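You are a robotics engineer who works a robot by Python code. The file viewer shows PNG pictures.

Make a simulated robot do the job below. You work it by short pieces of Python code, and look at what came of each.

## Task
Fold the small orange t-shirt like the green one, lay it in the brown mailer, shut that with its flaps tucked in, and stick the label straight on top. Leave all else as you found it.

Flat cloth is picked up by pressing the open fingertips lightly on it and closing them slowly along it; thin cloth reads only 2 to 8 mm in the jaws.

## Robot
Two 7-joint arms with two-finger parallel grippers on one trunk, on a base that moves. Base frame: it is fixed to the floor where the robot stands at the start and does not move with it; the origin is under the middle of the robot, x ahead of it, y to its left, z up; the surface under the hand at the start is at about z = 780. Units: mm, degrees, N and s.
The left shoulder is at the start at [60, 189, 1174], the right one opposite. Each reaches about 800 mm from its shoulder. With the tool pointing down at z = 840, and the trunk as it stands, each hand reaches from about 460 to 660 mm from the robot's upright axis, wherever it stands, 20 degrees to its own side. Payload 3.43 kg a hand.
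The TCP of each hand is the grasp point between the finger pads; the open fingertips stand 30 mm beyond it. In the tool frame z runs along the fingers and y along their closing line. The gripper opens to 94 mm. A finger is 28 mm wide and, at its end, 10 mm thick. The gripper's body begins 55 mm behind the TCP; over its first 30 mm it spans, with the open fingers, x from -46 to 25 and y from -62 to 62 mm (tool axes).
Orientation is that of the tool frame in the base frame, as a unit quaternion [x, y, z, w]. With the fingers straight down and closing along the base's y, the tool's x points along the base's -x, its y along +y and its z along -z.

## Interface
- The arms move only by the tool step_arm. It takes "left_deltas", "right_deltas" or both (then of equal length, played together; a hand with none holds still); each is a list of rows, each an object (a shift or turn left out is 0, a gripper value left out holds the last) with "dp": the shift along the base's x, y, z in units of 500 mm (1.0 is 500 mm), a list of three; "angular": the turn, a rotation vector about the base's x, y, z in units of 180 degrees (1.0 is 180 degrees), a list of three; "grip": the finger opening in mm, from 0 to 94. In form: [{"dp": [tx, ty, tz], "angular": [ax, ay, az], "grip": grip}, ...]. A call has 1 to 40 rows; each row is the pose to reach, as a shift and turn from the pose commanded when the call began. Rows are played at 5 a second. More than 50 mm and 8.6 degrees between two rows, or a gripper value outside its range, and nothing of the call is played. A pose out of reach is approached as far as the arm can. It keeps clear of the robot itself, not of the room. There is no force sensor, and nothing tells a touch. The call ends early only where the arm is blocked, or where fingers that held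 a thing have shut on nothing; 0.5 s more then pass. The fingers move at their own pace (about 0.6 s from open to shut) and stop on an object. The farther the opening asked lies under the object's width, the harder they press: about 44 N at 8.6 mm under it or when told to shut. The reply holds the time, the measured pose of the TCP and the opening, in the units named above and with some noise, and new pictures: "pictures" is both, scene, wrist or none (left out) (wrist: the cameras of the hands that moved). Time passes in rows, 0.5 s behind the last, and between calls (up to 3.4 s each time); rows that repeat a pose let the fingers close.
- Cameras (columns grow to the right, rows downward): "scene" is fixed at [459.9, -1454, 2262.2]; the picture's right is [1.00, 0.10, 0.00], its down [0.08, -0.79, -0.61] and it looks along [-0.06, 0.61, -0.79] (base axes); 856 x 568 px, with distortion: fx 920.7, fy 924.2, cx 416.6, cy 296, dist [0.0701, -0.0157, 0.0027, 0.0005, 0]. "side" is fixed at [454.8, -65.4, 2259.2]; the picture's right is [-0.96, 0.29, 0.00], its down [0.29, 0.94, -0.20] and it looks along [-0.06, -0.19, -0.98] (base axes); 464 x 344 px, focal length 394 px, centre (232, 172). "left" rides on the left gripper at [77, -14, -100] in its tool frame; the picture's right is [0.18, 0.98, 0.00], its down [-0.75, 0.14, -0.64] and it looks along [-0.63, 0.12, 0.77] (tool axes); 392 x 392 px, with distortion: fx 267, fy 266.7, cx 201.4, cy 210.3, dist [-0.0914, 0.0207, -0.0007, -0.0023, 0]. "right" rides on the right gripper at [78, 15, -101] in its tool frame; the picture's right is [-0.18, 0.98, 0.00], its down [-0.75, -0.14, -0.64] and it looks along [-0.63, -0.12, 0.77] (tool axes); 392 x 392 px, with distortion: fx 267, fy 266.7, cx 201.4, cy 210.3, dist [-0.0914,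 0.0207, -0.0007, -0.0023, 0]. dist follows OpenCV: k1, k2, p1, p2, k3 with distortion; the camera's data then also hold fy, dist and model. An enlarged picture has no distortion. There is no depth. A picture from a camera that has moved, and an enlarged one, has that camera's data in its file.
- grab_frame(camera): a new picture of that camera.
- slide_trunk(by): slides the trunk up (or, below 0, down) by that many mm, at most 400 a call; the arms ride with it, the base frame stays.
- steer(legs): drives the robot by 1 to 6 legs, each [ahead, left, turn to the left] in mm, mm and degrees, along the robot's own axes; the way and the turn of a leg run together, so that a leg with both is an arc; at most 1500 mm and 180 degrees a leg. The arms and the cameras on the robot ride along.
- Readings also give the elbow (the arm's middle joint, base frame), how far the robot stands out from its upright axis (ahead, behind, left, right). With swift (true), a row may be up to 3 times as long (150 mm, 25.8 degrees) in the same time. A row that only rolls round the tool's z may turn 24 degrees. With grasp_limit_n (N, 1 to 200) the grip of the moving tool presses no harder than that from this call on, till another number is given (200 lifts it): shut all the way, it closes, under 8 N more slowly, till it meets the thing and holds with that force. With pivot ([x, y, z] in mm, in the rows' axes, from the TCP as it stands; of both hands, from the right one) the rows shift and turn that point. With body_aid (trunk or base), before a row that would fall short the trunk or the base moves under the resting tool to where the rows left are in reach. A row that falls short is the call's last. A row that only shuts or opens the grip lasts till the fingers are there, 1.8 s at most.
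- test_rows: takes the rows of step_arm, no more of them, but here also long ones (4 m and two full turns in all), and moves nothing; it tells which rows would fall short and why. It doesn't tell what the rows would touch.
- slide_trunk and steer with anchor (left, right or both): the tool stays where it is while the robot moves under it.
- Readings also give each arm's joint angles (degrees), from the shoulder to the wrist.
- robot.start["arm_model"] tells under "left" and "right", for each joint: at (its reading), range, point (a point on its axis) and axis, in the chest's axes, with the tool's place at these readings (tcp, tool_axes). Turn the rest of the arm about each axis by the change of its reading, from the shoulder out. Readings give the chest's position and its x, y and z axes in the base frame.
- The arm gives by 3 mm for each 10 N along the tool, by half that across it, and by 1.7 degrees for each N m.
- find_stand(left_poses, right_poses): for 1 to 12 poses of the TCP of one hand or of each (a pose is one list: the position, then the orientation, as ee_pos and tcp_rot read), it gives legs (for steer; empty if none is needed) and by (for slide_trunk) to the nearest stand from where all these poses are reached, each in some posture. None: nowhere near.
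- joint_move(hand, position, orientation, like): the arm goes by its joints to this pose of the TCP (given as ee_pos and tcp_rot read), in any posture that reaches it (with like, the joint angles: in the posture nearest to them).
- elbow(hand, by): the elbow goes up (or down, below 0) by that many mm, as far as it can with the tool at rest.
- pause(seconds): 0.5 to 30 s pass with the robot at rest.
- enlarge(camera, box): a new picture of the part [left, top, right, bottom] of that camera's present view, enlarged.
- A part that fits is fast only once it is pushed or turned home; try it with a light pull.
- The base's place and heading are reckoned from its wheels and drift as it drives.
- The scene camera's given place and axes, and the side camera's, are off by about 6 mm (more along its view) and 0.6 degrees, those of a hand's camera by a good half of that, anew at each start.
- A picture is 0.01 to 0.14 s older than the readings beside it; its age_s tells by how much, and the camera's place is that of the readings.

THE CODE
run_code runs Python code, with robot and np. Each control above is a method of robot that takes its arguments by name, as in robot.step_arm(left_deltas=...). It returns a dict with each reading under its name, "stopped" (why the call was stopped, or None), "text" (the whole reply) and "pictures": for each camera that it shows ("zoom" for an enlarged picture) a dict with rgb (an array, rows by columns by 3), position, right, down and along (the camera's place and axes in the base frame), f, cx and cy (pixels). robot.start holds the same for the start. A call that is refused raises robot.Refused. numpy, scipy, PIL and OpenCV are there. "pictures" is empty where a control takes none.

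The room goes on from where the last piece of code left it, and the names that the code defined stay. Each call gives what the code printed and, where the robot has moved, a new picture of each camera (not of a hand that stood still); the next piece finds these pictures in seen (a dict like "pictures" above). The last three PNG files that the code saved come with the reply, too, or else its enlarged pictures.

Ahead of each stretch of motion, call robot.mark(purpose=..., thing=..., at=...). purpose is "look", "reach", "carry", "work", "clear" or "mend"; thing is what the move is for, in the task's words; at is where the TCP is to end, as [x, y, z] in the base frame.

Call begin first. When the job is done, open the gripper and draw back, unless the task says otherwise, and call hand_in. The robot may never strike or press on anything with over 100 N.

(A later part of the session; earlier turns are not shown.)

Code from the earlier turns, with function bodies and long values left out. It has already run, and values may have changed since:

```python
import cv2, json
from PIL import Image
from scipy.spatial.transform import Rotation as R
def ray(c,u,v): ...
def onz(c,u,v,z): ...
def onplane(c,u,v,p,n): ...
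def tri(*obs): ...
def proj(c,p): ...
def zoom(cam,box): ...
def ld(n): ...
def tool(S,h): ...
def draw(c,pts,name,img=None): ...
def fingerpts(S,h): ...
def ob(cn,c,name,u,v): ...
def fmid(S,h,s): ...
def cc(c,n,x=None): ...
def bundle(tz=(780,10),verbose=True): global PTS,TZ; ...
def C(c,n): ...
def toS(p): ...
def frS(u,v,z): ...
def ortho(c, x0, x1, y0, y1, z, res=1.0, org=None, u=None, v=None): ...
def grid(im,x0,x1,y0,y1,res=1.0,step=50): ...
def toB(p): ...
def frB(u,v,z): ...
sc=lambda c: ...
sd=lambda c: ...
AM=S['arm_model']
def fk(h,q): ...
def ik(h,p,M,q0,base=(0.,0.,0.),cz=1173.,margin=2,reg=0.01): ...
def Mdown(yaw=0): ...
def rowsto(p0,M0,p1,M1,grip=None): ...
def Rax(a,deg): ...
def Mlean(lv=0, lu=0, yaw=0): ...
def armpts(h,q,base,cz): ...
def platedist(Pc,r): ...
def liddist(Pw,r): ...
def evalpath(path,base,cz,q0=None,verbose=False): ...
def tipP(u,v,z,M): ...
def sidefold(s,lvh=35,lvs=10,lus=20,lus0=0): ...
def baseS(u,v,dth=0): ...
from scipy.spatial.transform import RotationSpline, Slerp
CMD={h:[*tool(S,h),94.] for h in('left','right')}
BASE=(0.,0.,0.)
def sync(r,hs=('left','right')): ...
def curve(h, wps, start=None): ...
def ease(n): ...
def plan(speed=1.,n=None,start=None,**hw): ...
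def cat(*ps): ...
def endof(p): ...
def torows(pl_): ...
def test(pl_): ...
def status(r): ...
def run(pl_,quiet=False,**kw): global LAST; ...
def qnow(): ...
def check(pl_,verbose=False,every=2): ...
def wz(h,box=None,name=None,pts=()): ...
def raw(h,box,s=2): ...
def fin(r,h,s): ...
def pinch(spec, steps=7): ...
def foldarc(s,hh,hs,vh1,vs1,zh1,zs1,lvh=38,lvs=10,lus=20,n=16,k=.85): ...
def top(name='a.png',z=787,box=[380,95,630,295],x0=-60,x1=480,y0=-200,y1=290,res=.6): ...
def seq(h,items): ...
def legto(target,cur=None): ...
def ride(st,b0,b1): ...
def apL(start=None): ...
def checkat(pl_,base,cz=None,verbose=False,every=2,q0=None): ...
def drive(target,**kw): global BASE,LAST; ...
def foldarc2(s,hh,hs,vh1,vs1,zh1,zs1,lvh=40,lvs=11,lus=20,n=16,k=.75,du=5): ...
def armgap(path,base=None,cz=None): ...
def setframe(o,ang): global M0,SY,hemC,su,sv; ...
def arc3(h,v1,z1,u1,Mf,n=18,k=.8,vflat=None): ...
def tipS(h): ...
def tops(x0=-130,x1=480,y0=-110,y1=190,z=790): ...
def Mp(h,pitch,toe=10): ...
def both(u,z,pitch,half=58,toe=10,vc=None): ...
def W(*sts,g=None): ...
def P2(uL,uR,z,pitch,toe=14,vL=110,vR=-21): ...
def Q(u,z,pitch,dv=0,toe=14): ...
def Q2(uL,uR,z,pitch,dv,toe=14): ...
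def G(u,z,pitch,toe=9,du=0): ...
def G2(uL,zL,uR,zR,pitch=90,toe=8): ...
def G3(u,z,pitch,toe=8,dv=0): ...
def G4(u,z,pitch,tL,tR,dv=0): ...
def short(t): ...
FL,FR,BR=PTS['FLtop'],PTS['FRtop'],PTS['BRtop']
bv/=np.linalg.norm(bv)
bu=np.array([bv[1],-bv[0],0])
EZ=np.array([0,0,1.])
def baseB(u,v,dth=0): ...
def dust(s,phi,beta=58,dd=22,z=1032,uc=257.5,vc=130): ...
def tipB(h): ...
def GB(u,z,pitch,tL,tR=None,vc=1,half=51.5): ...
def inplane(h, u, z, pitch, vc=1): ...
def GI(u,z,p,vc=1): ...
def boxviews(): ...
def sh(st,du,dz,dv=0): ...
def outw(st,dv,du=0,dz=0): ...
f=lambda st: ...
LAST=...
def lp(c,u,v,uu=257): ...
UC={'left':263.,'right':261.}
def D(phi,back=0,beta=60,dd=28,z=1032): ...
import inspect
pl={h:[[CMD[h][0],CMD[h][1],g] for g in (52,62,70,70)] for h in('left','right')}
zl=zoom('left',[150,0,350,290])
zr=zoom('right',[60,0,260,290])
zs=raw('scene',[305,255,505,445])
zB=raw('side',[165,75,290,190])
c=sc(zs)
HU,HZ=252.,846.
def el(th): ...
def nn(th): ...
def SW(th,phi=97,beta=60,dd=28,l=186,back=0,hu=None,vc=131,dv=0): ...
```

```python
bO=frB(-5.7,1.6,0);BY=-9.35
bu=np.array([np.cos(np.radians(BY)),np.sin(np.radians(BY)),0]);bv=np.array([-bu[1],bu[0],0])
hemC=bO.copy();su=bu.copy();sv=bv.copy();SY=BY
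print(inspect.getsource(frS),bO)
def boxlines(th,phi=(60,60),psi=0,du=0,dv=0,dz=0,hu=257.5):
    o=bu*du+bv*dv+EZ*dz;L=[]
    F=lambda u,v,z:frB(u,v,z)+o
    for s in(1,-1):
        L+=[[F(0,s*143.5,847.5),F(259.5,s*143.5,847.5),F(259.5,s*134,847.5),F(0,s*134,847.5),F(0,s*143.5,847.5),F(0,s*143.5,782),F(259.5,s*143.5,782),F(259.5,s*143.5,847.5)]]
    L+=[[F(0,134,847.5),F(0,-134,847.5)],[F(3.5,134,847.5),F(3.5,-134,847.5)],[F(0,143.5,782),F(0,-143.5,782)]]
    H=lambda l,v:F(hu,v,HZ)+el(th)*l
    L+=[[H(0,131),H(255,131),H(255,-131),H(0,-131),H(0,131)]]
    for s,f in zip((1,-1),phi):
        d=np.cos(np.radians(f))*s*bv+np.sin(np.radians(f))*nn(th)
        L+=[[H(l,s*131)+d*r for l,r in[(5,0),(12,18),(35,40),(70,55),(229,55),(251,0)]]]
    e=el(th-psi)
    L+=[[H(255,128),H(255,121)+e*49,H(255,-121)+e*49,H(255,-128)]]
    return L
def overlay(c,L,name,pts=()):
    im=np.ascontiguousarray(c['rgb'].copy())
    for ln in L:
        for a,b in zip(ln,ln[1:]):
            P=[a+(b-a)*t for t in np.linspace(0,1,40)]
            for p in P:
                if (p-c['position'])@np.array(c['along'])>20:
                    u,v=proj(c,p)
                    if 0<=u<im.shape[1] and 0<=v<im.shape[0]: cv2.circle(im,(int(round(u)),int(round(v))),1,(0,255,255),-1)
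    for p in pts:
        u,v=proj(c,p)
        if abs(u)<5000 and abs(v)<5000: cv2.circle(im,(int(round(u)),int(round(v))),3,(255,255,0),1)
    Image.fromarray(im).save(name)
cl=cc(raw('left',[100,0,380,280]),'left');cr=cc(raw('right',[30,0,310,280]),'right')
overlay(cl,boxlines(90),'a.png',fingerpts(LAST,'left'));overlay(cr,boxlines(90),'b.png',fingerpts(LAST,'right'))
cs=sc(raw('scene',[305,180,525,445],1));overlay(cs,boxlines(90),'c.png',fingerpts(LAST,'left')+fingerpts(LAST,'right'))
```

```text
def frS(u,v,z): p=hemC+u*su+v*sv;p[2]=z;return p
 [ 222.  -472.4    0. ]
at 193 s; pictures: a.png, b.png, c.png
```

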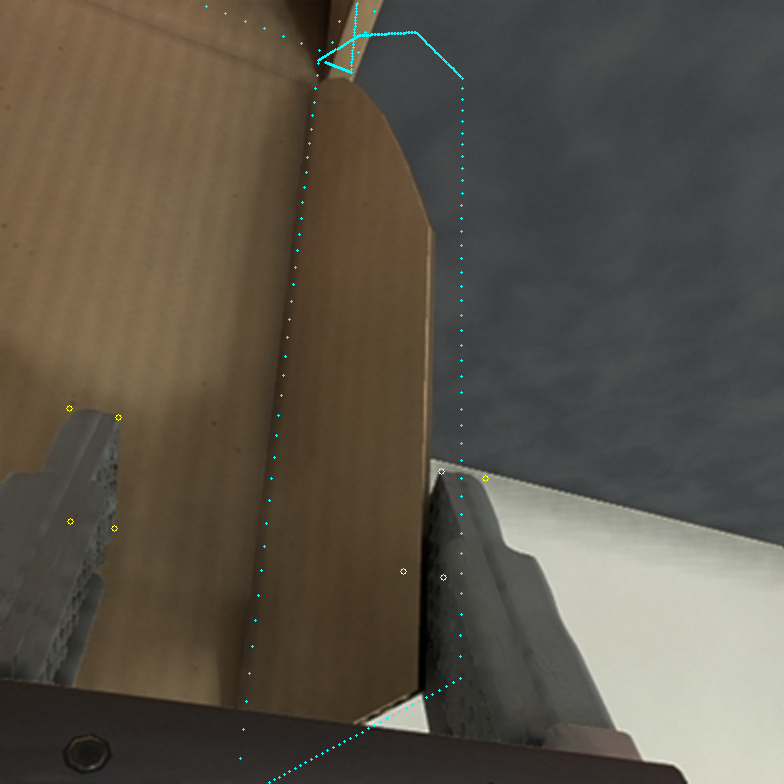

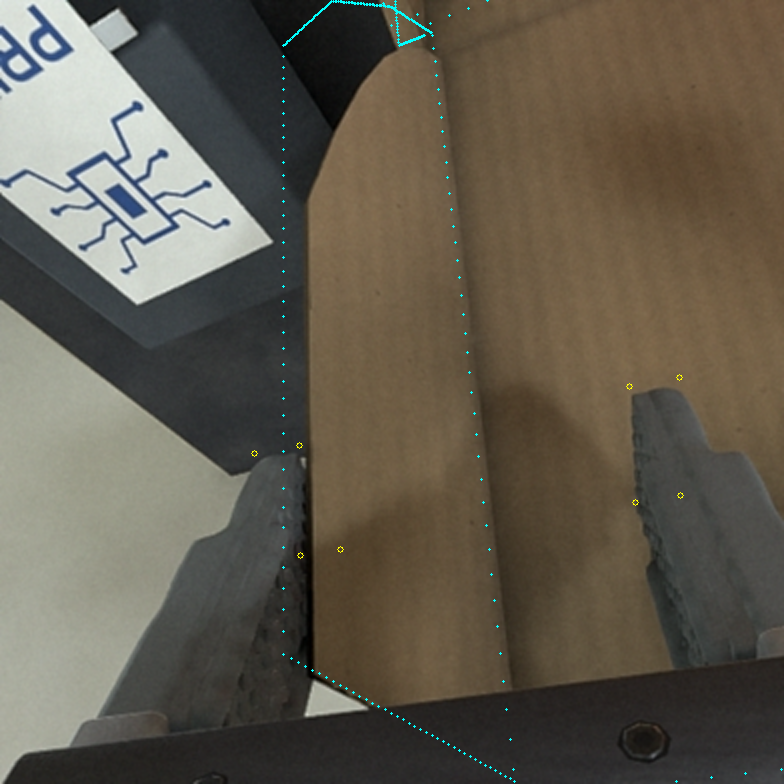

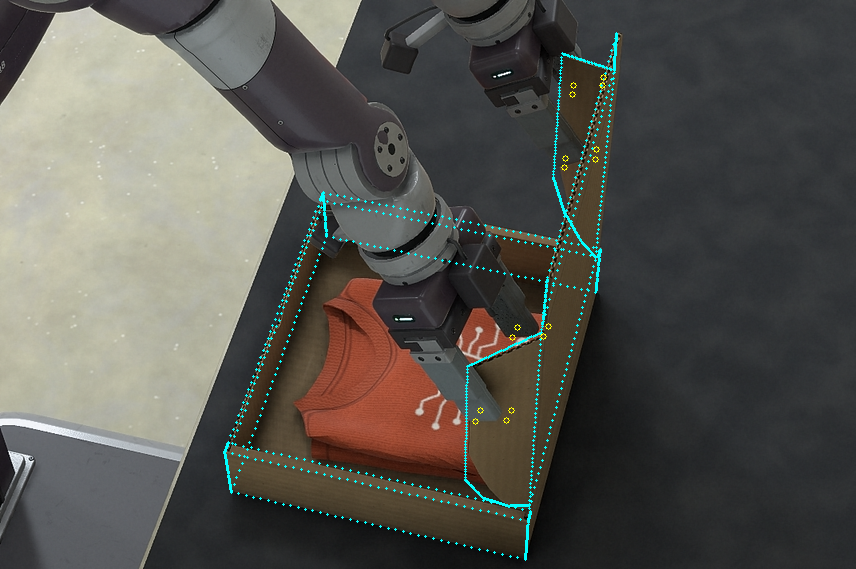

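```python
def flap_pts(c,px,s,phi,hu,dv=0):
    d=np.cos(np.radians(phi))*s*bv+np.sin(np.radians(phi))*nn(90);p0=frB(hu,s*131+dv,HZ);n=np.cross(d,EZ)
    return [(round(float((q-p0)@EZ)),round(float((q-p0)@d))) for q in [onplane(c,u,v,p0,n) for u,v in px]]
for phi in(60,66):
    print(phi,flap_pts(sc(zs),[(1175,968),(1120,945),(1085,905),(1050,855),(1031,815),(1031,730),(1044,572),(1238,487)],-1,phi,257.5))
# hinge and crease as the hand cameras see them
print('L hinge',toB(onz(cl,318,86,846)).round(1),toB(onz(cl,150,25,846)).round(1),'R hinge',toB(onz(cr,440,56,846)).round(1),toB(onz(cr,580,8,846)).round(1))
print('L wall',[toB(onz(cl,u,v,847.5)).round(1) for u,v in[(330,76),(356,74),(352,0),(383,0)]])
print('R wall',[toB(onz(cr,u,v,847.5)).round(1) for u,v in[(398,44),(381,2),(408,2)]])
for phi in(60,66):
    overlay(cl,boxlines(90,(phi,phi),du=7),'a.png',fingerpts(LAST,'left'));overlay(cr,boxlines(90,(phi,phi),du=7),'b.png',fingerpts(LAST,'right'))
```

```text
60 [(3, 7), (25, 24), (52, 35), (84, 46), (108, 52), (152, 52), (227, 50), (246, -2)]
66 [(2, 7), (20, 24), (46, 34), (76, 45), (99, 51), (143, 51), (219, 49), (246, -2)]
L hinge [268.9 134.5 846. ] [269.6  73.5 846. ] R hinge [ 268.5 -131.3  846. ] [270.1 -81.4 846. ]
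L wall [array([263.3, 137.1, 847.5]), array([259.5, 145.6, 847.5]), array([239.1, 135.7, 847.5]), array([235.8, 145.1, 847.5])]
R wall [array([ 259.1, -143.5,  847.5]), array([ 245.6, -144. ,  847.5]), array([ 248.5, -135.6,  847.5])]
at 193 s; pictures: a.png, b.png
```

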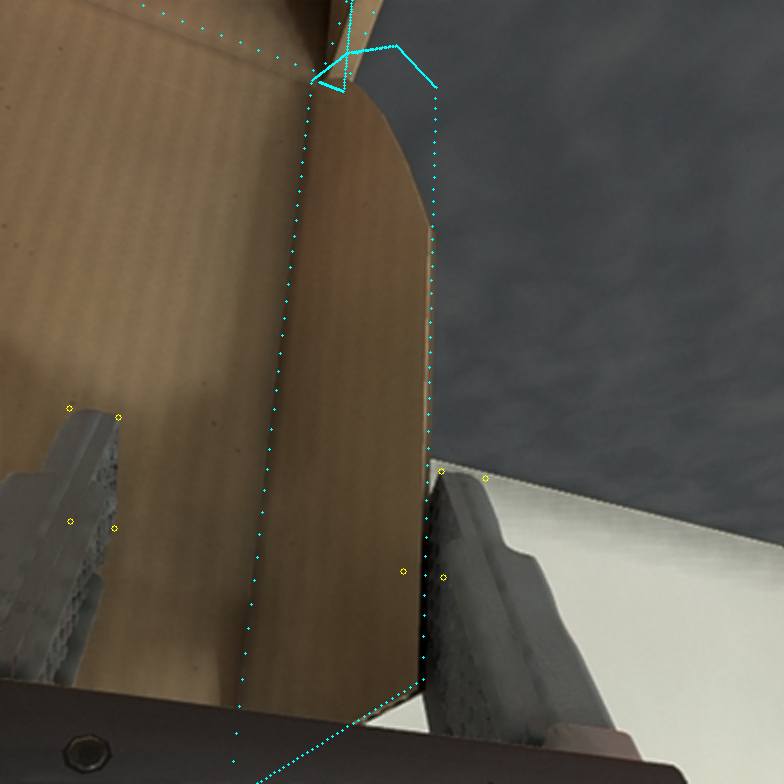

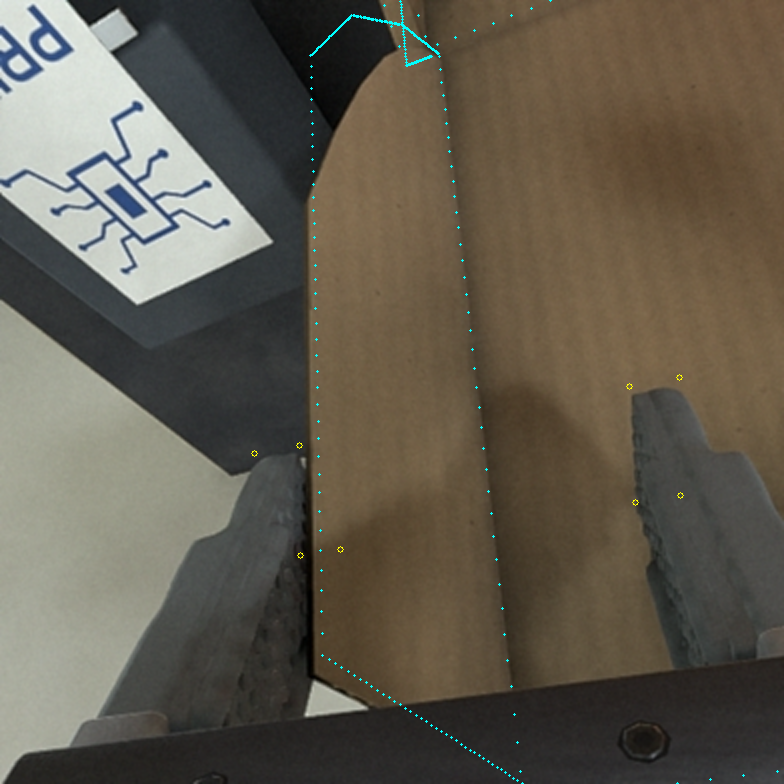

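```python
DOUT=[(3,0),(3,7),(25,24),(52,35),(84,46),(108,52),(227,51),(246,0)]
def boxlines(th,phi=(90,90),psi=0,du=0,dv=0,dz=0,hu=257.5):
    o=bu*du+bv*dv+EZ*dz;L=[]
    F=lambda u,v,z:frB(u,v,z)+o
    for s in(1,-1):
        L+=[[F(0,s*143.5,847.5),F(259.5,s*143.5,847.5),F(259.5,s*135,847.5),F(0,s*135,847.5),F(0,s*143.5,847.5),F(0,s*143.5,782),F(259.5,s*143.5,782),F(259.5,s*143.5,847.5)]]
    L+=[[F(0,135,847.5),F(0,-135,847.5)],[F(3.5,135,847.5),F(3.5,-135,847.5)],[F(0,143.5,782),F(0,-143.5,782)]]
    H=lambda l,v:F(hu,v,HZ)+el(th)*l
    L+=[[H(0,131),H(LL,131),H(LL,-131),H(0,-131),H(0,131)]]
    for s,f in zip((1,-1),phi):
        d=np.cos(np.radians(f))*s*bv+np.sin(np.radians(f))*nn(th)
        L+=[[H(l,s*131)+d*r for l,r in DOUT]]
    e=el(th-psi)
    L+=[[H(LL,128),H(LL,121)+e*FL,H(LL,-121)+e*FL,H(LL,-128)]]
    return L
LL=252.;FL=51.
def SW(th,phi=97,beta=70,dd=32,l=186,back=0,hu=264.5,dv=1):
    o={}
    for h,s in(('left',1),('right',-1)):
        f=np.radians(phi);b=np.radians(beta);d=np.cos(f)*s*bv+np.sin(f)*nn(th)
        t=-d*np.cos(b)-el(th)*np.sin(b);x=d*np.sin(b)-el(th)*np.cos(b);M=np.array([x,np.cross(t,x),t]).T
        o[h]=(frB(hu,s*132+dv,HZ)+el(th)*l+d*dd-(30+back)*t,M)
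    return o
def LH(th,l=110,v=30,gap=0,lu=10,hu=262):
    M=Mlean(0,lu,0);c=frB(hu,v,HZ)+el(th)*l-nn(th)*(1.5+gap)
    return c-M@np.array([14,0,30]),M
def seq(h,poses,b,cz,q):
    out=[]
    for p,M in poses:
        q,e=ik(h,p,M,q,b,cz);A=armpts(h,q,b,cz);out.append((round(e),round(platedist(A[0],A[2])),round(q[4]),round(q[5])))
    return out,q
def interp(ps,k=3):
    o=[]
    for a,b in zip(ps,ps[1:]):
        s=Slerp([0,1],R.from_matrix([a[1],b[1]]))
        o+=[(a[0]+(b[0]-a[0])*t,s(t).as_matrix()) for t in np.linspace(0,1,k+1)[1:]]
    return o
T=lambda u,v,z,M:(tipP(u,v,z,M),M)
Lpath=[SW(22)['left'],SW(22,back=62)['left'],T(5,170,915,Mlean(0,75)),T(30,165,975,Mlean(0,50)),T(100,80,965,Mlean(0,25)),LH(22,gap=15),LH(22),LH(0)]
Rpath=[SW(22)['right'],SW(22,back=62)['right'],T(-30,-110,905,Rax(su,-30)@Mlean(0,85)),T(-40,0,965,Mp('right',68,0)),T(-5,0,950,Mp('right',68,0)),T(0,0,905,Mp('right',80,0)),T(10,0,870,Mp('right',55,0))]
print(Mp('right',68,0).round(2),SW(22)['right'][1].round(2))
for ub,cz in [(-400,1380),(-440,1380),(-400,1290),(-440,1290),(-470,1290),(-440,1220)]:
    b=baseB(ub,-3);print('==',ub,cz)
    for h,P in(('left',Lpath),('right',Rpath)):
        o,q=seq(h,[SW(t)[h] for t in(90,80,70,62)],BASE,1380,qnow()[h])
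        o,q=seq(h,[SW(t)[h] for t in(62,50,40,30,22)],b,cz,q);print(h,o,q.round())
        o,q=seq(h,interp(P,3),b,cz,q);print('    ',o[2::3],q.round())
```

```text
[[-0.2 -0.4  0.9]
 [-1.   0.1 -0.1]
 [ 0.  -0.9 -0.4]] [[-0.   0.2  1. ]
 [ 0.1  1.  -0.2]
 [-1.   0.1 -0. ]]
== -400 1380
left [(0, 142, 20, -35), (0, 106, 18, -56), (0, 84, 19, -71), (0, 68, 21, -82), (0, 84, 22, -87)] [-20. 110.  55.  14.  22. -87.   6.]
     [(0, 59, 32, -94), (0, 45, 8, -92), (0, 69, 6, -62), (0, 171, 32, -14), (20, 221, 162, -22), (19, 218, 162, -21), (19, 210, 162, -21)] [ -20.  105.  -12.   56.  162.  -21. -144.]
right [(0, 140, 21, -35), (0, 104, 19, -56), (0, 81, 21, -71), (0, 65, 23, -81), (0, 82, 24, -86)] [-21. 110.  55.  14.  24. -86.   6.]
     [(0, 57, 34, -93), (0, 27, 52, -95), (0, -48, 62, -74), (0, -19, 55, -74), (0, 0, 59, -83), (0, 18, 47, -59)] [-50.  78.  57.  51.  47. -59. -84.]
== -440 1380
left [(0, 164, 21, -30), (0, 130, 18, -51), (0, 108, 18, -66), (0, 91, 19, -76), (0, 101, 19, -81)] [-17. 112.  48.  13.  19. -81.   4.]
     [(0, 73, 26, -90), (0, 69, 6, -87), (0, 106, 5, -55), (0, 198, 40, -10), (36, 225, 162, -29), (35, 222, 162, -28), (36, 211, 162, -28)] [ -19.  110.  -12.   43.  162.  -28. -145.]
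right [(0, 162, 22, -30), (0, 127, 18, -51), (0, 105, 19, -65), (0, 88, 20, -76), (0, 99, 21, -81)] [-18. 113.  47.  13.  21. -81.   4.]
     [(0, 71, 27, -89), (0, 35, 40, -94), (0, -19, 54, -74), (0, 15, 48, -72), (0, 18, 52, -81), (0, 48, 43, -56)] [-44.  79.  54.  48.  43. -56. -89.]
== -400 1290
left [(0, 153, 24, -30), (0, 103, 19, -53), (0, 81, 20, -70), (0, 64, 21, -84), (0, 58, 22, -92)] [-20.  77.  80.  28.  22. -92.   8.]
     [(0, 14, 32, -98), (0, 32, 8, -97), (0, 59, 6, -59), (0, 184, 39, -12), (21, 236, 162, -23), (19, 233, 162, -21), (15, 224, 162, -19)] [ -20.   88.  -12.   75.  162.  -19. -144.]
right [(0, 151, 25, -29), (0, 101, 20, -52), (0, 78, 21, -69), (0, 62, 23, -83), (0, 55, 24, -92)] [-21.  77.  80.  27.  24. -92.   8.]
     [(0, 11, 34, -98), (0, -36, 53, -97), (0, -48, 63, -73), (0, -31, 55, -73), (0, -28, 59, -85), (0, 12, 47, -59)] [-50.  52.  69.  66.  47. -59. -84.]
== -440 1290
left [(0, 180, 26, -25), (0, 133, 18, -48), (0, 106, 18, -65), (0, 93, 19, -79), (0, 83, 19, -87)] [-17.  79.  74.  26.  19. -87.   6.]
     [(0, 44, 26, -95), (0, 57, 6, -89), (0, 99, 6, -50), (0, 218, 53, -8), (34, 241, 162, -29), (32, 238, 162, -28), (29, 229, 162, -26)] [ -19.   93.  -12.   63.  162.  -26. -145.]
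right [(0, 178, 27, -25), (0, 130, 19, -47), (0, 103, 19, -64), (0, 90, 20, -78), (0, 80, 20, -87)] [-18.  79.  74.  26.  20. -87.   6.]
     [(0, 40, 27, -94), (0, 4, 41, -97), (0, -26, 55, -72), (0, 7, 49, -71), (0, 6, 51, -83), (0, 47, 43, -56)] [-44.  54.  66.  62.  43. -56. -88.]
== -470 1290
left [(0, 198, 28, -22), (0, 152, 18, -44), (0, 124, 17, -61), (0, 111, 17, -75), (0, 101, 17, -83)] [-15.  81.  69.  26.  17. -83.   5.]
     [(0, 64, 22, -92), (0, 79, 5, -84), (0, 125, 5, -45), (0, 239, 72, -7), (45, 243, 162, -35), (43, 240, 162, -33), (40, 232, 162, -31)] [ -19.   97.  -12.   52.  162.  -31. -146.]
right [(0, 196, 29, -21), (0, 150, 19, -44), (0, 122, 18, -61), (0, 109, 18, -75), (0, 98, 18, -83)] [-16.  81.  69.  25.  18. -83.   5.]
     [(0, 61, 24, -91), (0, 29, 34, -95), (0, 2, 50, -71), (0, 35, 45, -69), (0, 31, 46, -82), (0, 70, 41, -53)] [-40.  56.  63.  59.  41. -53. -91.]
== -440 1220
left [(0, 201, 32, -20), (0, 142, 20, -44), (0, 107, 18, -62), (0, 93, 19, -78), (0, 87, 19, -89)] [-17.  56.  85.  40.  19. -89.   7.]
     [(0, 40, 26, -96), (0, 38, 6, -89), (0, 99, 6, -44), (0, 222, 88, -7), (38, 257, 162, -32), (35, 253, 162, -31), (30, 243, 162, -27)] [ -19.   82.  -12.   73.  162.  -27. -145.]
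right [(0, 199, 33, -20), (0, 140, 21, -43), (0, 105, 19, -62), (0, 90, 20, -78), (0, 84, 20, -88)] [-18.  56.  85.  40.  20. -88.   7.]
     [(0, 37, 27, -96), (0, -4, 41, -98), (0, -33, 55, -71), (0, 2, 49, -70), (0, 1, 51, -84), (0, 43, 43, -56)] [-44.  38.  65.  78.  43. -56. -89.]
at 193 s; pictures: none, as the robot has not moved
```

```python
def gpts(p,M,w,cam=True):
    # outline points of the gripper
    P=[[x,s*(w/2+t),z] for x in(-14,0,14) for s in(-1,1) for t in(0,10) for z in(30,20,10)]
    P+=[[x,s*(w/2+t),z] for x in(-14,14) for s in(-1,1) for t in(0,16) for z in(0,-15,-30,-45)]
    P+=[[x,y,z] for x in(-25,0,25) for y in(-62,-30,0,30,62) for z in(-55,-85,-105)]
    P+=[[-46,y,z] for y in(-22,22) for z in(-55,-100)]
    P+=[[48*np.cos(a),48*np.sin(a),z] for a in np.arange(0,6.28,.52) for z in(-110,-150,-205)]
    if cam: P+=[[77+a,b,-100+c] for a in(-20,20) for b in(-35,0,35) for c in(-20,20)]
    return p+np.array(P,float)@M.T
def lidclear(P,th,psi=0,hu=262):
    q=P-frB(hu,0,HZ);l=q@el(th);n=q@nn(th);v=q@bv
    d1=np.linalg.norm([np.maximum(np.maximum(-l,l-LL),0),np.maximum(abs(v)-133,0),n],axis=0)*np.where((n>0)&(l<LL)&(l>0)&(abs(v)<120),-1,1)
    q2=q-el(th)*LL;l2=q2@el(th-psi);n2=q2@nn(th-psi)
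    d2=np.linalg.norm([np.maximum(np.maximum(-l2,l2-FL),0),np.maximum(abs(v)-128,0),n2],axis=0)
    return d1,d2
def LH(th,l=130,v=20,gap=0,lean=25,toe=25,hu=262,w=0):
    M=Mp('left',lean,toe);c=frB(hu,v,HZ)+el(th)*l-nn(th)*(1.5+gap)
    cs=np.array([[x,y,30] for x in(-14,14) for y in(-10-w/2,10+w/2)])@M.T
    return c-cs[np.argmax(cs@nn(22))],M
for lean,toe in[(25,25),(25,35),(30,30),(20,30)]:
    p,M=LH(22,lean=lean,toe=toe);d1,d2=lidclear(gpts(p,M,0),22);print(lean,toe,'body clear',d1[68:].min().round(1),d2.min().round(1))
Lpath=[SW(22)['left'],SW(22,back=62)['left'],T(5,175,905,Rax(su,30)@Mlean(0,80)),T(30,170,970,Mp('left',60,15)),T(90,80,965,Mp('left',35,25)),LH(22,gap=15),LH(22),LH(0)]
def MR(lean,yaw=15): return Rax(EZ,yaw)@Mp('right',lean,0)
Rpath=[SW(22)['right'],SW(22,back=62)['right'],T(-25,-120,905,Rax(su,-30)@Mlean(0,85)),T(-35,-30,965,MR(68)),T(-5,-20,950,MR(68)),T(0,-20,905,MR(80)),T(10,-20,870,MR(55))]
for ub,cz in [(-470,1200),(-500,1380),(-500,1290),(-500,1200),(-520,1200)]:
    b=baseB(ub,-3);print('==',ub,cz)
    for h,P in(('left',Lpath),('right',Rpath)):
        o,q=seq(h,[SW(t)[h] for t in(90,80,70,62)],BASE,1380,qnow()[h])
        o,q=seq(h,[SW(t)[h] for t in(62,50,40,30,22)],b,cz,q);print(h,o,q.round())
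        o,q=seq(h,interp(P,3),b,cz,q);print('    ',o[2::3],q.round())
print(Rax(su,30)@Mlean(0,80),Mp('left',60,15))
```

```text
25 25 body clear 12.8 32.7
25 35 body clear 6.7 32.3
30 30 body clear 2.5 24.3
20 30 body clear 17.3 39.7
== -470 1200
left [(0, 228, 37, -17), (0, 170, 20, -40), (0, 133, 17, -59), (0, 116, 17, -75), (0, 109, 17, -86)] [-15.  53.  80.  46.  17. -86.   6.]
     [(0, 65, 22, -94), (0, 62, 15, -92), (0, 134, -29, -55), (0, 244, -67, -26), (0, 273, -109, -22), (0, 267, -104, -21), (0, 250, -93, -20)] [-10.  62.  18.  70. -93. -20.  12.]
right [(0, 226, 38, -17), (0, 168, 21, -39), (0, 131, 18, -58), (0, 113, 18, -75), (0, 106, 18, -85)] [-16.  53.  80.  45.  18. -85.   6.]
     [(0, 63, 24, -94), (0, 20, 31, -97), (0, 16, 16, -75), (0, 44, 15, -71), (0, 46, 15, -89), (0, 83, 12, -56)] [-27.  32.  68.  82.  12. -56. -90.]
== -500 1380
left [(0, 198, 26, -22), (0, 165, 17, -43), (0, 142, 16, -57), (0, 124, 16, -68), (0, 130, 17, -72)] [-13. 121.  31.  12.  17. -72.   2.]
     [(0, 101, 20, -82), (0, 99, 14, -84), (0, 163, -26, -60), (0, 225, -58, -29), (0, 247, -119, -24), (0, 243, -118, -24), (2, 212, -133, -29)] [  -9.  124.  -12.   20. -133.  -29.   56.]
right [(0, 195, 27, -22), (0, 162, 18, -43), (0, 140, 17, -57), (0, 122, 17, -67), (0, 128, 18, -71)] [-14. 121.  30.  12.  18. -71.   1.]
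     [(0, 99, 21, -82), (0, 70, 26, -89), (0, 65, 12, -78), (0, 85, 11, -73), (0, 80, 12, -81), (0, 110, 10, -53)] [-24.  80.  53.  46.  10. -53. -90.]
== -500 1290
left [(0, 213, 31, -18), (0, 169, 18, -41), (0, 143, 16, -58), (0, 130, 16, -71), (0, 119, 16, -79)] [-13.  84.  62.  25.  16. -79.   4.]
     [(0, 84, 20, -88), (0, 95, 14, -87), (0, 155, -28, -56), (0, 238, -64, -27), (0, 260, -114, -23), (0, 256, -111, -22), (0, 246, -106, -22)] [  -9.   87.    8.   51. -106.  -22.   26.]
right [(0, 212, 32, -18), (0, 167, 19, -40), (0, 141, 17, -57), (0, 127, 17, -71), (0, 116, 17, -79)] [-14.  84.  62.  25.  17. -79.   4.]
     [(0, 81, 21, -88), (0, 59, 26, -93), (0, 51, 12, -75), (0, 79, 12, -71), (0, 77, 12, -84), (0, 110, 10, -53)] [-24.  54.  66.  58.  10. -53. -90.]
== -500 1200
left [(0, 248, 41, -14), (0, 192, 20, -37), (0, 157, 16, -56), (0, 137, 16, -73), (0, 130, 16, -83)] [-13.  57.  71.  47.  16. -83.   5.]
     [(0, 91, 20, -92), (0, 89, 14, -89), (0, 160, -29, -52), (0, 263, -74, -25), (0, 280, -121, -25), (0, 275, -117, -24), (0, 261, -108, -22)] [  -9.   70.   10.   65. -108.  -22.   28.]
right [(0, 246, 42, -14), (0, 190, 21, -37), (0, 155, 17, -56), (0, 135, 17, -72), (0, 128, 17, -83)] [-14.  57.  72.  46.  17. -83.   5.]
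     [(0, 88, 21, -91), (0, 48, 26, -95), (0, 46, 13, -72), (0, 74, 12, -68), (0, 74, 12, -86), (0, 112, 10, -52)] [-24.  35.  63.  79.  10. -52. -90.]
== -520 1200
left [(0, 259, 44, -13), (0, 207, 20, -36), (0, 173, 16, -55), (0, 152, 15, -71), (0, 145, 15, -81)] [-13.  60.  65.  48.  15. -81.   5.]
     [(0, 108, 19, -90), (0, 108, 13, -87), (0, 178, -29, -51), (0, 276, -79, -25), (0, 284, -129, -28), (0, 280, -126, -26), (0, 267, -118, -24)] [  -9.   75.    4.   61. -118.  -24.   38.]
right [(0, 258, 46, -13), (0, 205, 20, -36), (0, 171, 17, -54), (0, 149, 16, -71), (0, 142, 16, -81)] [-13.  60.  65.  47.  16. -81.   5.]
     [(0, 106, 20, -90), (0, 67, 24, -94), (0, 66, 10, -70), (0, 94, 10, -66), (0, 92, 10, -84), (0, 128, 8, -50)] [-23.  39.  58.  78.   8. -50. -91.]
[[-0.1  0.1  1. ]
 [ 0.5  0.9 -0.1]
 [-0.9  0.5 -0.2]] [[ 0.4  0.5  0.8]
 [ 0.9 -0.1 -0.4]
 [-0.1  0.9 -0.5]]
at 193 s; pictures: none, as the robot has not moved
```

```python
pa=plan(n=6,**W(SW(90),g=[8]));pa=cat(pa,{h:[[pa[h][-1][0],pa[h][-1][1],0.]] for h in pa})
pb=plan(speed=.6,start=endof(pa),**W(*[SW(t) for t in(83,76,69,62)]))
print(len(pb['left']),short(test(cat(pa,pb))))
robot.mark(purpose='work',thing='mailer lid with its dust flaps held in',at=SW(62)['right'][0].tolist())
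r=run(pa,grasp_limit_n=12)
if all(1<r[h+'_gripper_width']<7 for h in('left','right')) and not r['stopped']:
    r=run(pb)
cs=sc(raw('scene',[285,180,525,445],1));overlay(cs,boxlines(62,(97,97)),'c.png')
```

```text
9 every row is in reach
left pos [ 461.  -382.5 1060.8] meas-cmd [-1.4 -0.1  0.6] rot 0.3 w 6.3 q [-9.4, 34.9, 49.7, 73.0, 120.7, -6.0, -105.7]
right pos [ 420.3 -633.4 1061.1] meas-cmd [-0.8 -0.7  0.9] rot 0.3 w 6.6 q [-11.1, 35.1, 49.4, 72.7, 121.7, -6.9, -104.6]
t 198.4 chest [-65.0, -432.2, 1380.3] base [-64.7, -432.1, -9.1] stopped None
left pos [ 366.6 -366.9 1017.4] meas-cmd [-1.4 -0.   2. ] rot 0.6 w 6.3 q [-17.1, 37.4, 69.9, 84.9, 16.9, -60.0, 9.2]
right pos [ 324.9 -616.5 1017.4] meas-cmd [-1.9  0.7  2. ] rot 0.7 w 6.3 q [-20.5, 22.2, 94.2, 64.4, 22.9, -49.2, 5.2]
t 201.8 chest [-67.3, -431.9, 1379.5] base [-64.7, -432.1, -9.1] stopped None
at 202 s; pictures: scene, right, left, side, c.png
```

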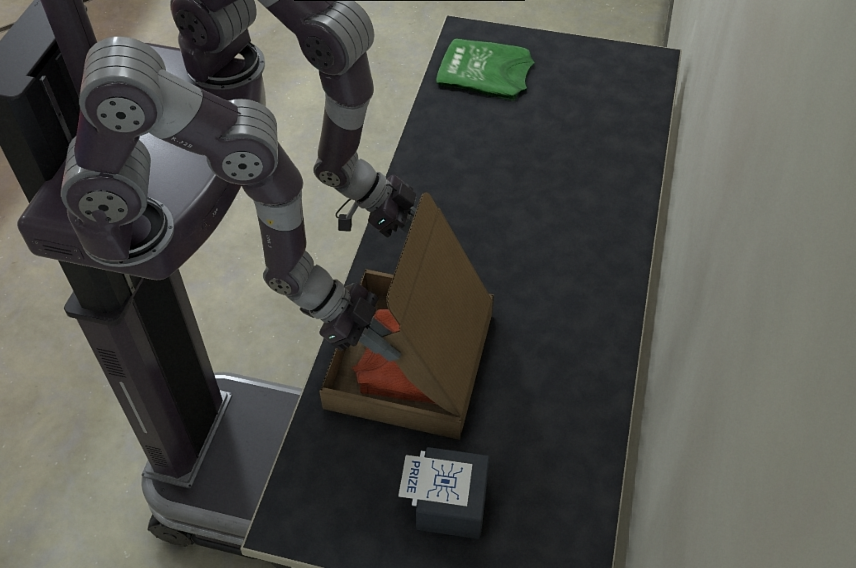

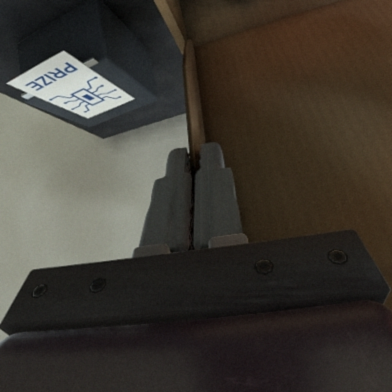

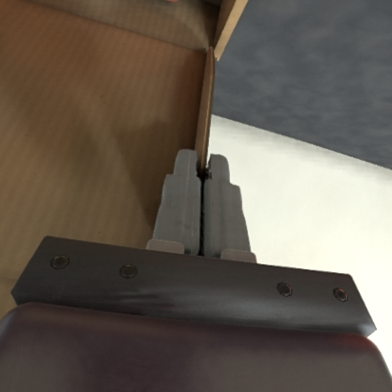

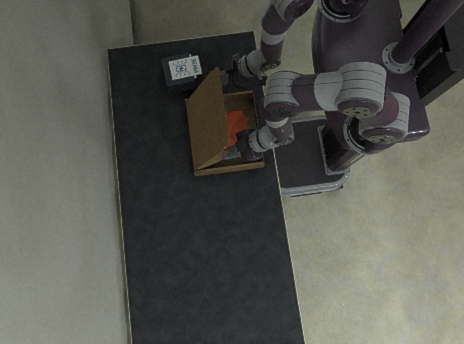

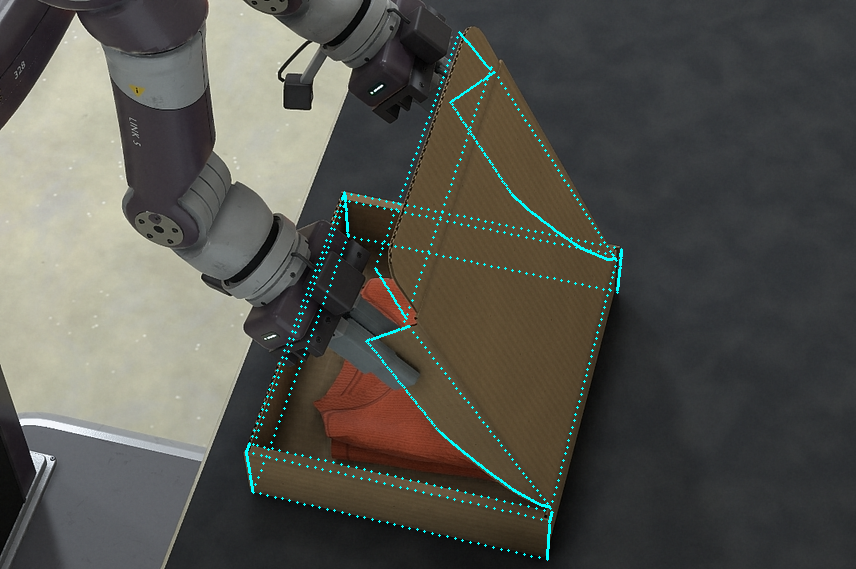

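```python
keep={h:[CMD[h][0].copy(),CMD[h][1].copy()] for h in CMD}
robot.mark(purpose='work',thing='mailer lid with its dust flaps held in',at=CMD['right'][0].tolist())
r=robot.steer(legs=[[-195,0,0]],anchor='both');LAST=r;BASE=tuple(r['robot x, y, heading']);status(r)
if not r['stopped']:
    r=robot.slide_trunk(by=-135,anchor='both');LAST=r;BASE=tuple(r['robot x, y, heading']);status(r)
print(r['text'][:1500])
sync(r)
cs=sc(raw('scene',[285,180,525,445],1));overlay(cs,boxlines(62,(97,97)),'c.png')
```

```text
left pos [ 369.3 -370.4 1016.9] meas-cmd [ 1.3 -3.5  1.5] rot 0.6 w 6.3 q [-9.0, 57.4, 44.5, 58.4, 18.4, -28.9, -4.0]
right pos [ 325.3 -620.5 1016. ] meas-cmd [-1.5 -3.3  0.6] rot 0.3 w 6.6 q [-10.8, 51.8, 62.0, 40.4, 26.5, -23.6, -10.5]
t 206.0 chest [-256.1, -400.5, 1379.6] base [-258.2, -400.5, -9.3] stopped None
left pos [ 369.8 -370.8 1017.6] meas-cmd [ 1.8 -3.9  2.2] rot 0.7 w 6.3 q [-9.0, 55.8, 46.4, 57.6, 18.8, -28.2, -4.4]
right pos [ 326.1 -620.3 1016.8] meas-cmd [-0.7 -3.1  1.4] rot 0.3 w 6.3 q [-10.7, 50.2, 63.8, 39.3, 26.5, -22.7, -10.7]
t 208.0 chest [-254.6, -400.8, 1376.9] base [-258.0, -400.5, -9.3] stopped None
time: 208.0
left_ee_pos: [369.8, -370.8, 1017.6]
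left_tcp_rot: [0.019, 0.915, -0.039, 0.402]
left_gripper_width: 6.3
left_joint angles: [-9.0, 55.8, 46.4, 57.6, 18.8, -28.2, -4.4]
left_elbow: [96.9, -312.9, 1399.0]
right_ee_pos: [326.1, -620.3, 1016.8]
right_tcp_rot: [0.135, 0.904, -0.026, 0.404]
right_gripper_width: 6.3
right_joint angles: [-10.7, 50.2, 63.8, 39.3, 26.5, -22.7, -10.7]
right_elbow: [22.9, -591.0, 1382.1]
right hand out of reach, approached as far as the arm can: row 1
trunk travel left (down, up): [-949.0, 41.0]
robot x, y, heading: [-258.0, -400.5, -9.3]
stands out: [640.0, 260.0, 260.0, 260.0]
chest position: [-254.6, -400.8, 1376.9]
chest axes: [[0.9863, -0.1647, -0.0025], [0.1647, 0.9863, -0.0002], [0.0025, -0.0003, 1.0]]
at 208 s; pictures: scene, right, left, side, c.png
```

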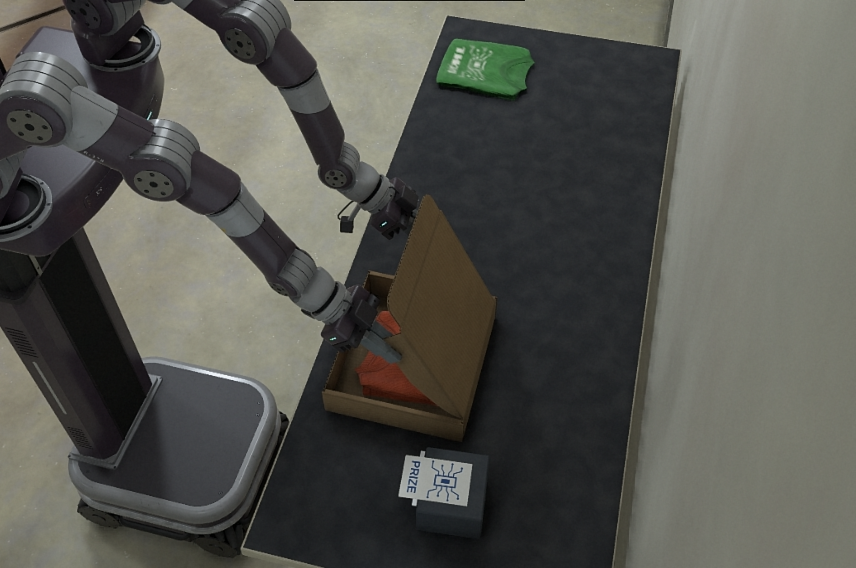

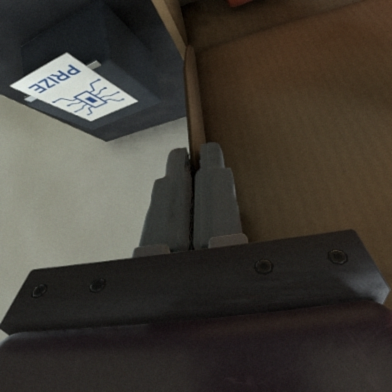

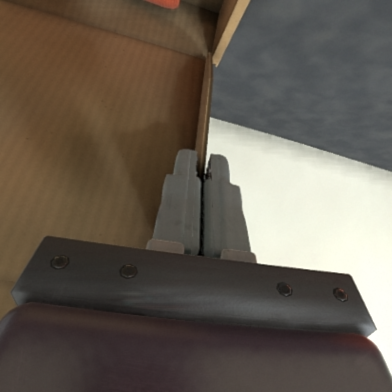

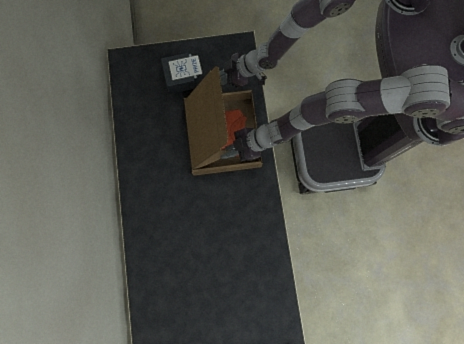

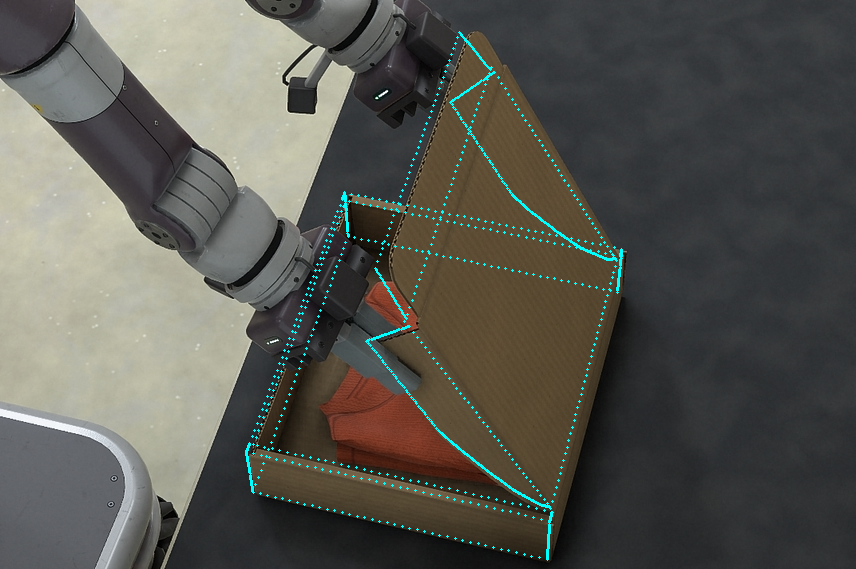

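```python
cl=cc(raw('left',[110,0,310,200]),'left');cr=cc(raw('right',[90,0,290,200]),'right')
overlay(cl,boxlines(63,(97,97),du=10,dv=-3),'a.png',fingerpts(LAST,'left'));overlay(cr,boxlines(63,(97,97),du=10,dv=-3),'b.png',fingerpts(LAST,'right'))
cs=sc(raw('scene',[305,255,505,445]));Image.fromarray(cs['rgb']).save('c.png')
for h in CMD: print(h,toB(CMD[h][0]),toB(SW(62)[h][0]))
```

```text
left [ 129.3  124.3 1017.6] [ 126.9  127.8 1015.4]
right [ 126.8 -129.  1016.8] [ 126.9 -125.8 1015.4]
at 208 s; pictures: a.png, b.png, c.png
```

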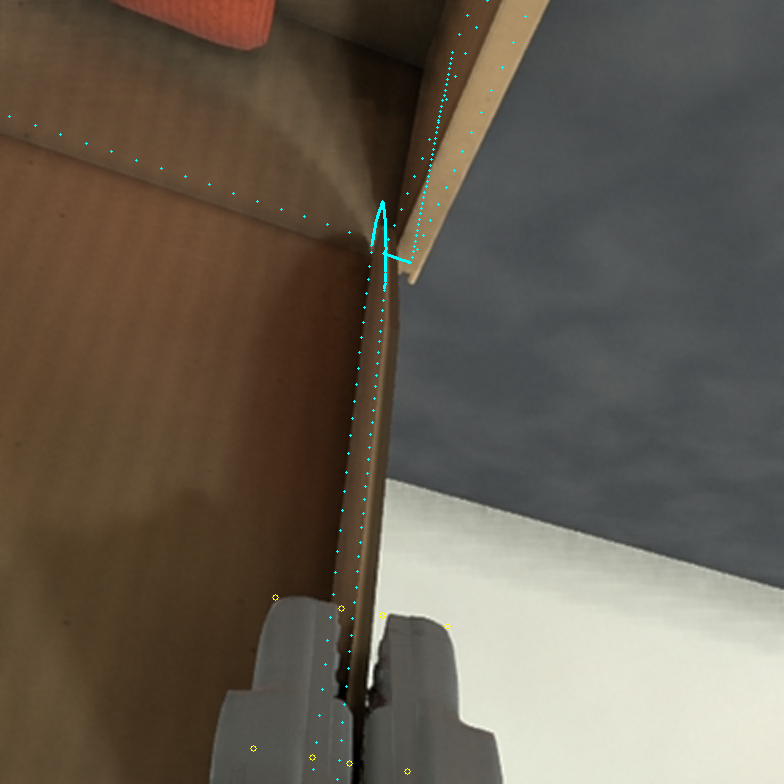

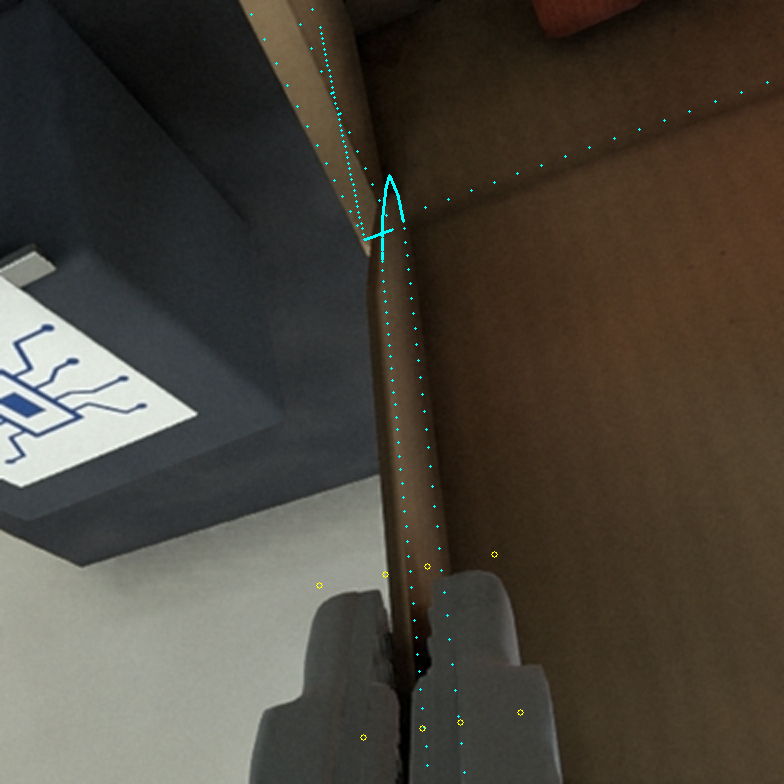

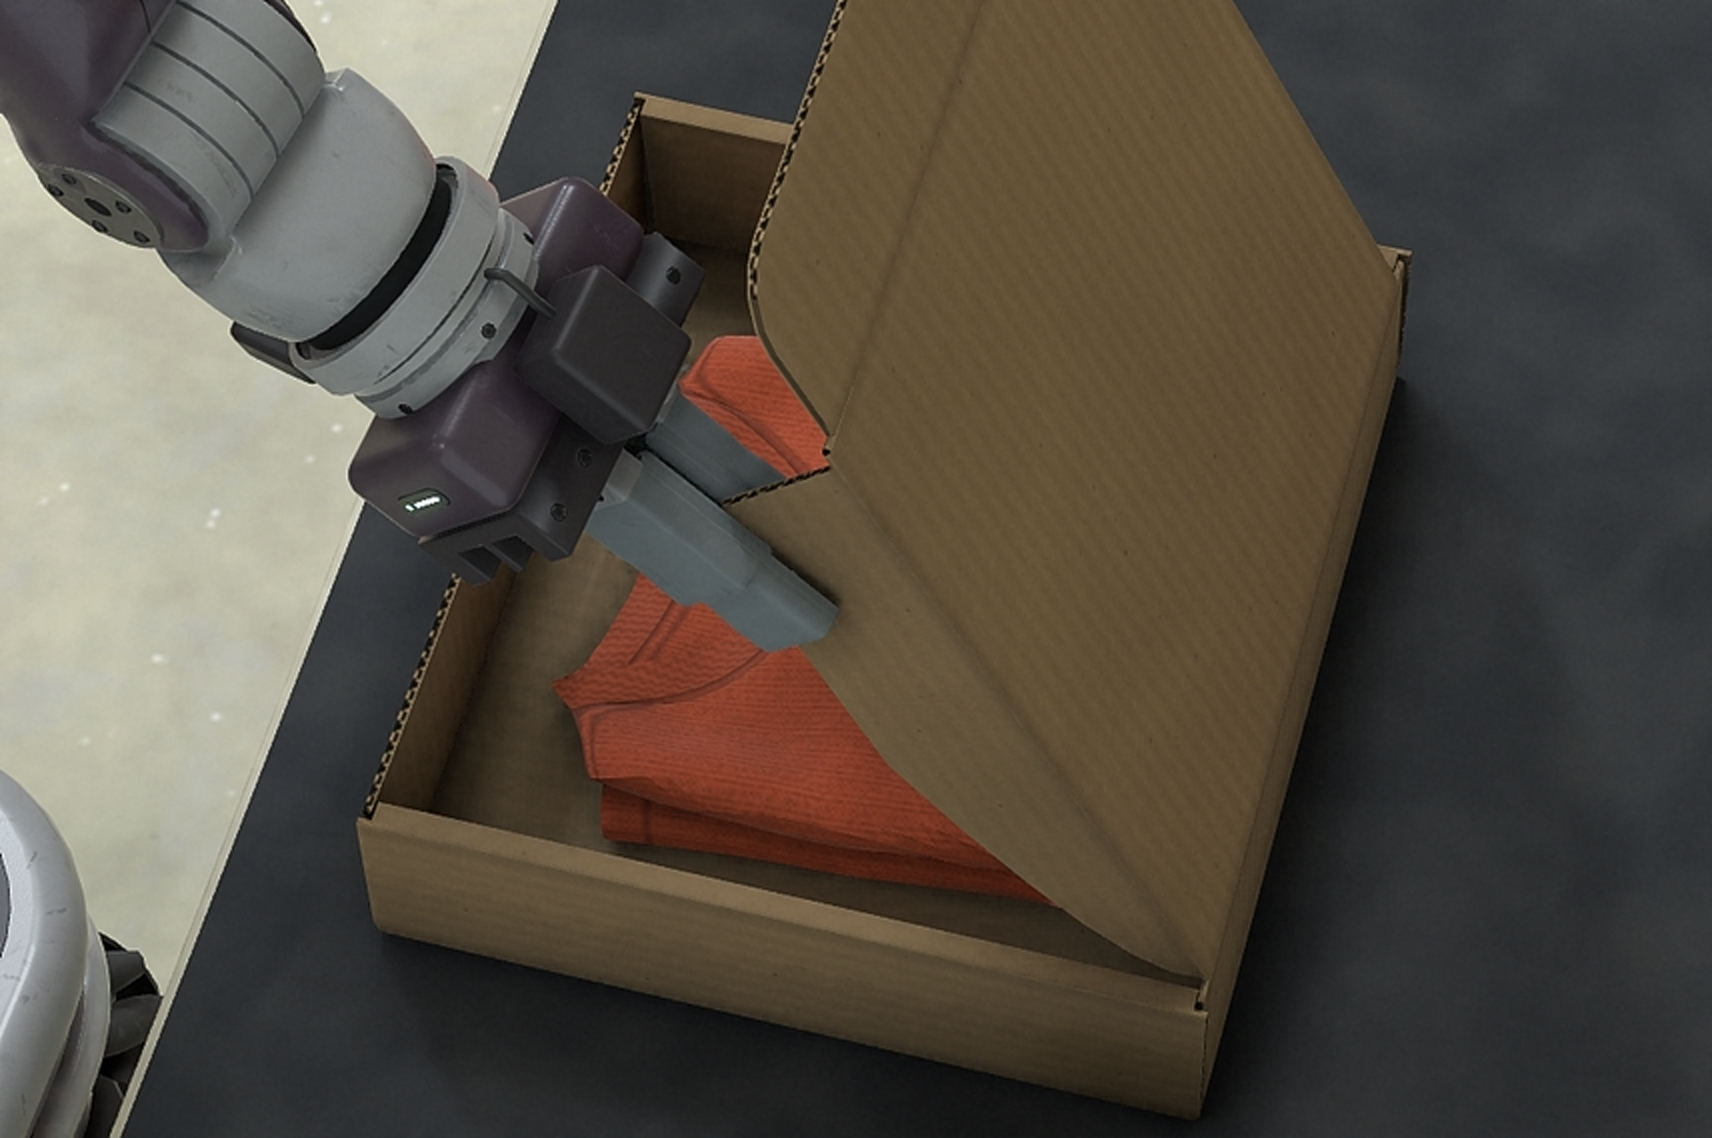

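```python
HT=frB(269.5,0,848.5)
S0={h:(CMD[h][0].copy(),CMD[h][1].copy()) for h in CMD}
def RO(st,a,H=None):
    H=HT if H is None else H;Q=Rax(bv,-a)
    return {h:(H+Q@(st[h][0]-H),Q@st[h][1]) for h in st}
pc=plan(speed=.55,**W(*[RO(S0,a) for a in np.linspace(0,41,7)[1:]]))
t=test(pc);print(len(pc['left']),t[:600])
for h in S0:
    p,M=RO(S0,41)[h];P=np.array([toB(x) for x in gpts(p,M,6)]);print(h,toB(p+30*M[:,2]).round(),'lowest',P[P[:,2].argmin()].round(),'cam',toB(p+M@[77,0,-100]).round())
```

```text
12 left hand would fall short: row 12 (row 12: the arm would meet the robot's body; short by 4.0 mm and 1.0 degrees; the last pose is in reach with the trunk moved by -50.0 mm; with body_aid the robot looks for a place from which the rows are in reach)
right hand would fall short: row 11, 12 (row 11: the arm would meet the robot's body; short by 4.0 mm and 1.0 degrees; the last pose is in reach with the trunk moved by -50.0 mm; with body_aid the robot looks for a place from which the rows are in reach)
left [ 83. 125. 883.] lowest [-30. 146. 786.] cam [-49. 113. 810.]
right [  81. -130.  881.] lowest [ -32. -150.  783.] cam [ -50. -116.  808.]
at 208 s; pictures: scene, side
```

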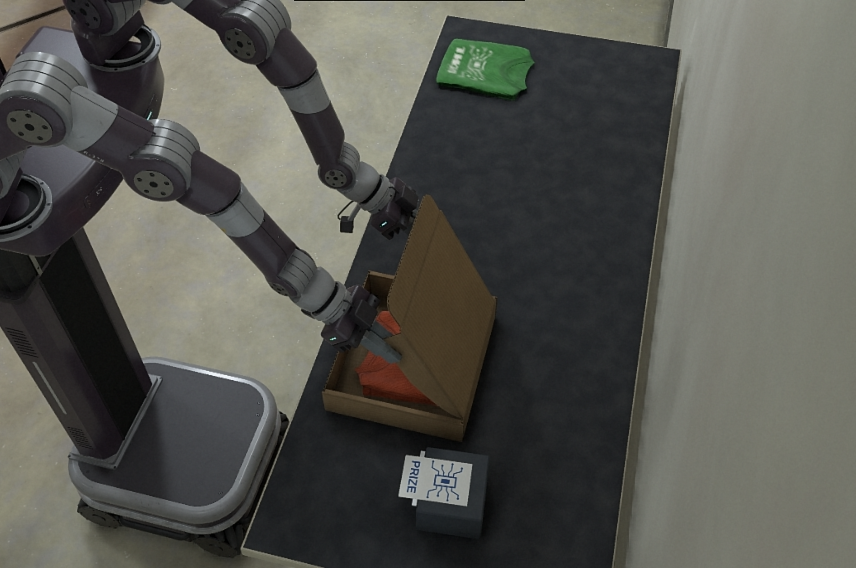

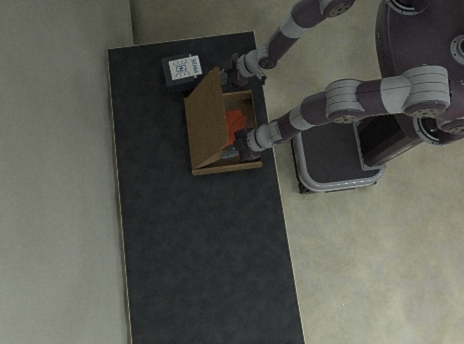

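```python
pc=plan(speed=.55,**W(*[RO(S0,a) for a in(7,14,21)]))
print(short(test(pc)))
robot.mark(purpose='work',thing='mailer lid with its dust flaps held in',at=RO(S0,38)['right'][0].tolist())
r=run(pc)
r=robot.slide_trunk(by=-130,anchor='both');LAST=r;BASE=tuple(r['robot x, y, heading']);status(r)
print([l for l in r['text'].split('\n') if 'reach' in l or 'short' in l])
cs=sc(raw('scene',[285,180,525,445],1));overlay(cs,boxlines(42.5,(94,94),du=5.5,dv=-3),'c.png')
```

```text
every row is in reach
left pos [ 319.1 -362.2  956.5] meas-cmd [-0.1  0.3  0.4] rot 0.3 w 6.3 q [-11.6, 73.3, 54.8, 46.3, 14.4, -63.5, 3.9]
right pos [ 275.7 -612.3  955.5] meas-cmd [-0.2 -0.3  1. ] rot 0.5 w 6.3 q [-13.5, 70.4, 71.0, 25.6, 17.1, -56.7, 2.2]
t 210.1 chest [-255.4, -400.9, 1376.8] base [-258.0, -400.5, -9.3] stopped None
left pos [ 319.3 -362.2  957. ] meas-cmd [0.1 0.3 0.9] rot 0.1 w 6.3 q [-11.5, 73.1, 54.2, 47.4, 14.1, -63.7, 4.1]
right pos [ 275.9 -612.3  955.9] meas-cmd [-0.  -0.3  1.4] rot 0.4 w 6.3 q [-13.5, 69.8, 71.3, 25.8, 17.1, -56.5, 2.1]
t 211.9 chest [-255.3, -401.1, 1376.1] base [-258.0, -400.5, -9.3] stopped None
['right hand out of reach, approached as far as the arm can: row 1']
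at 212 s; pictures: scene, right, left, side, c.png
```

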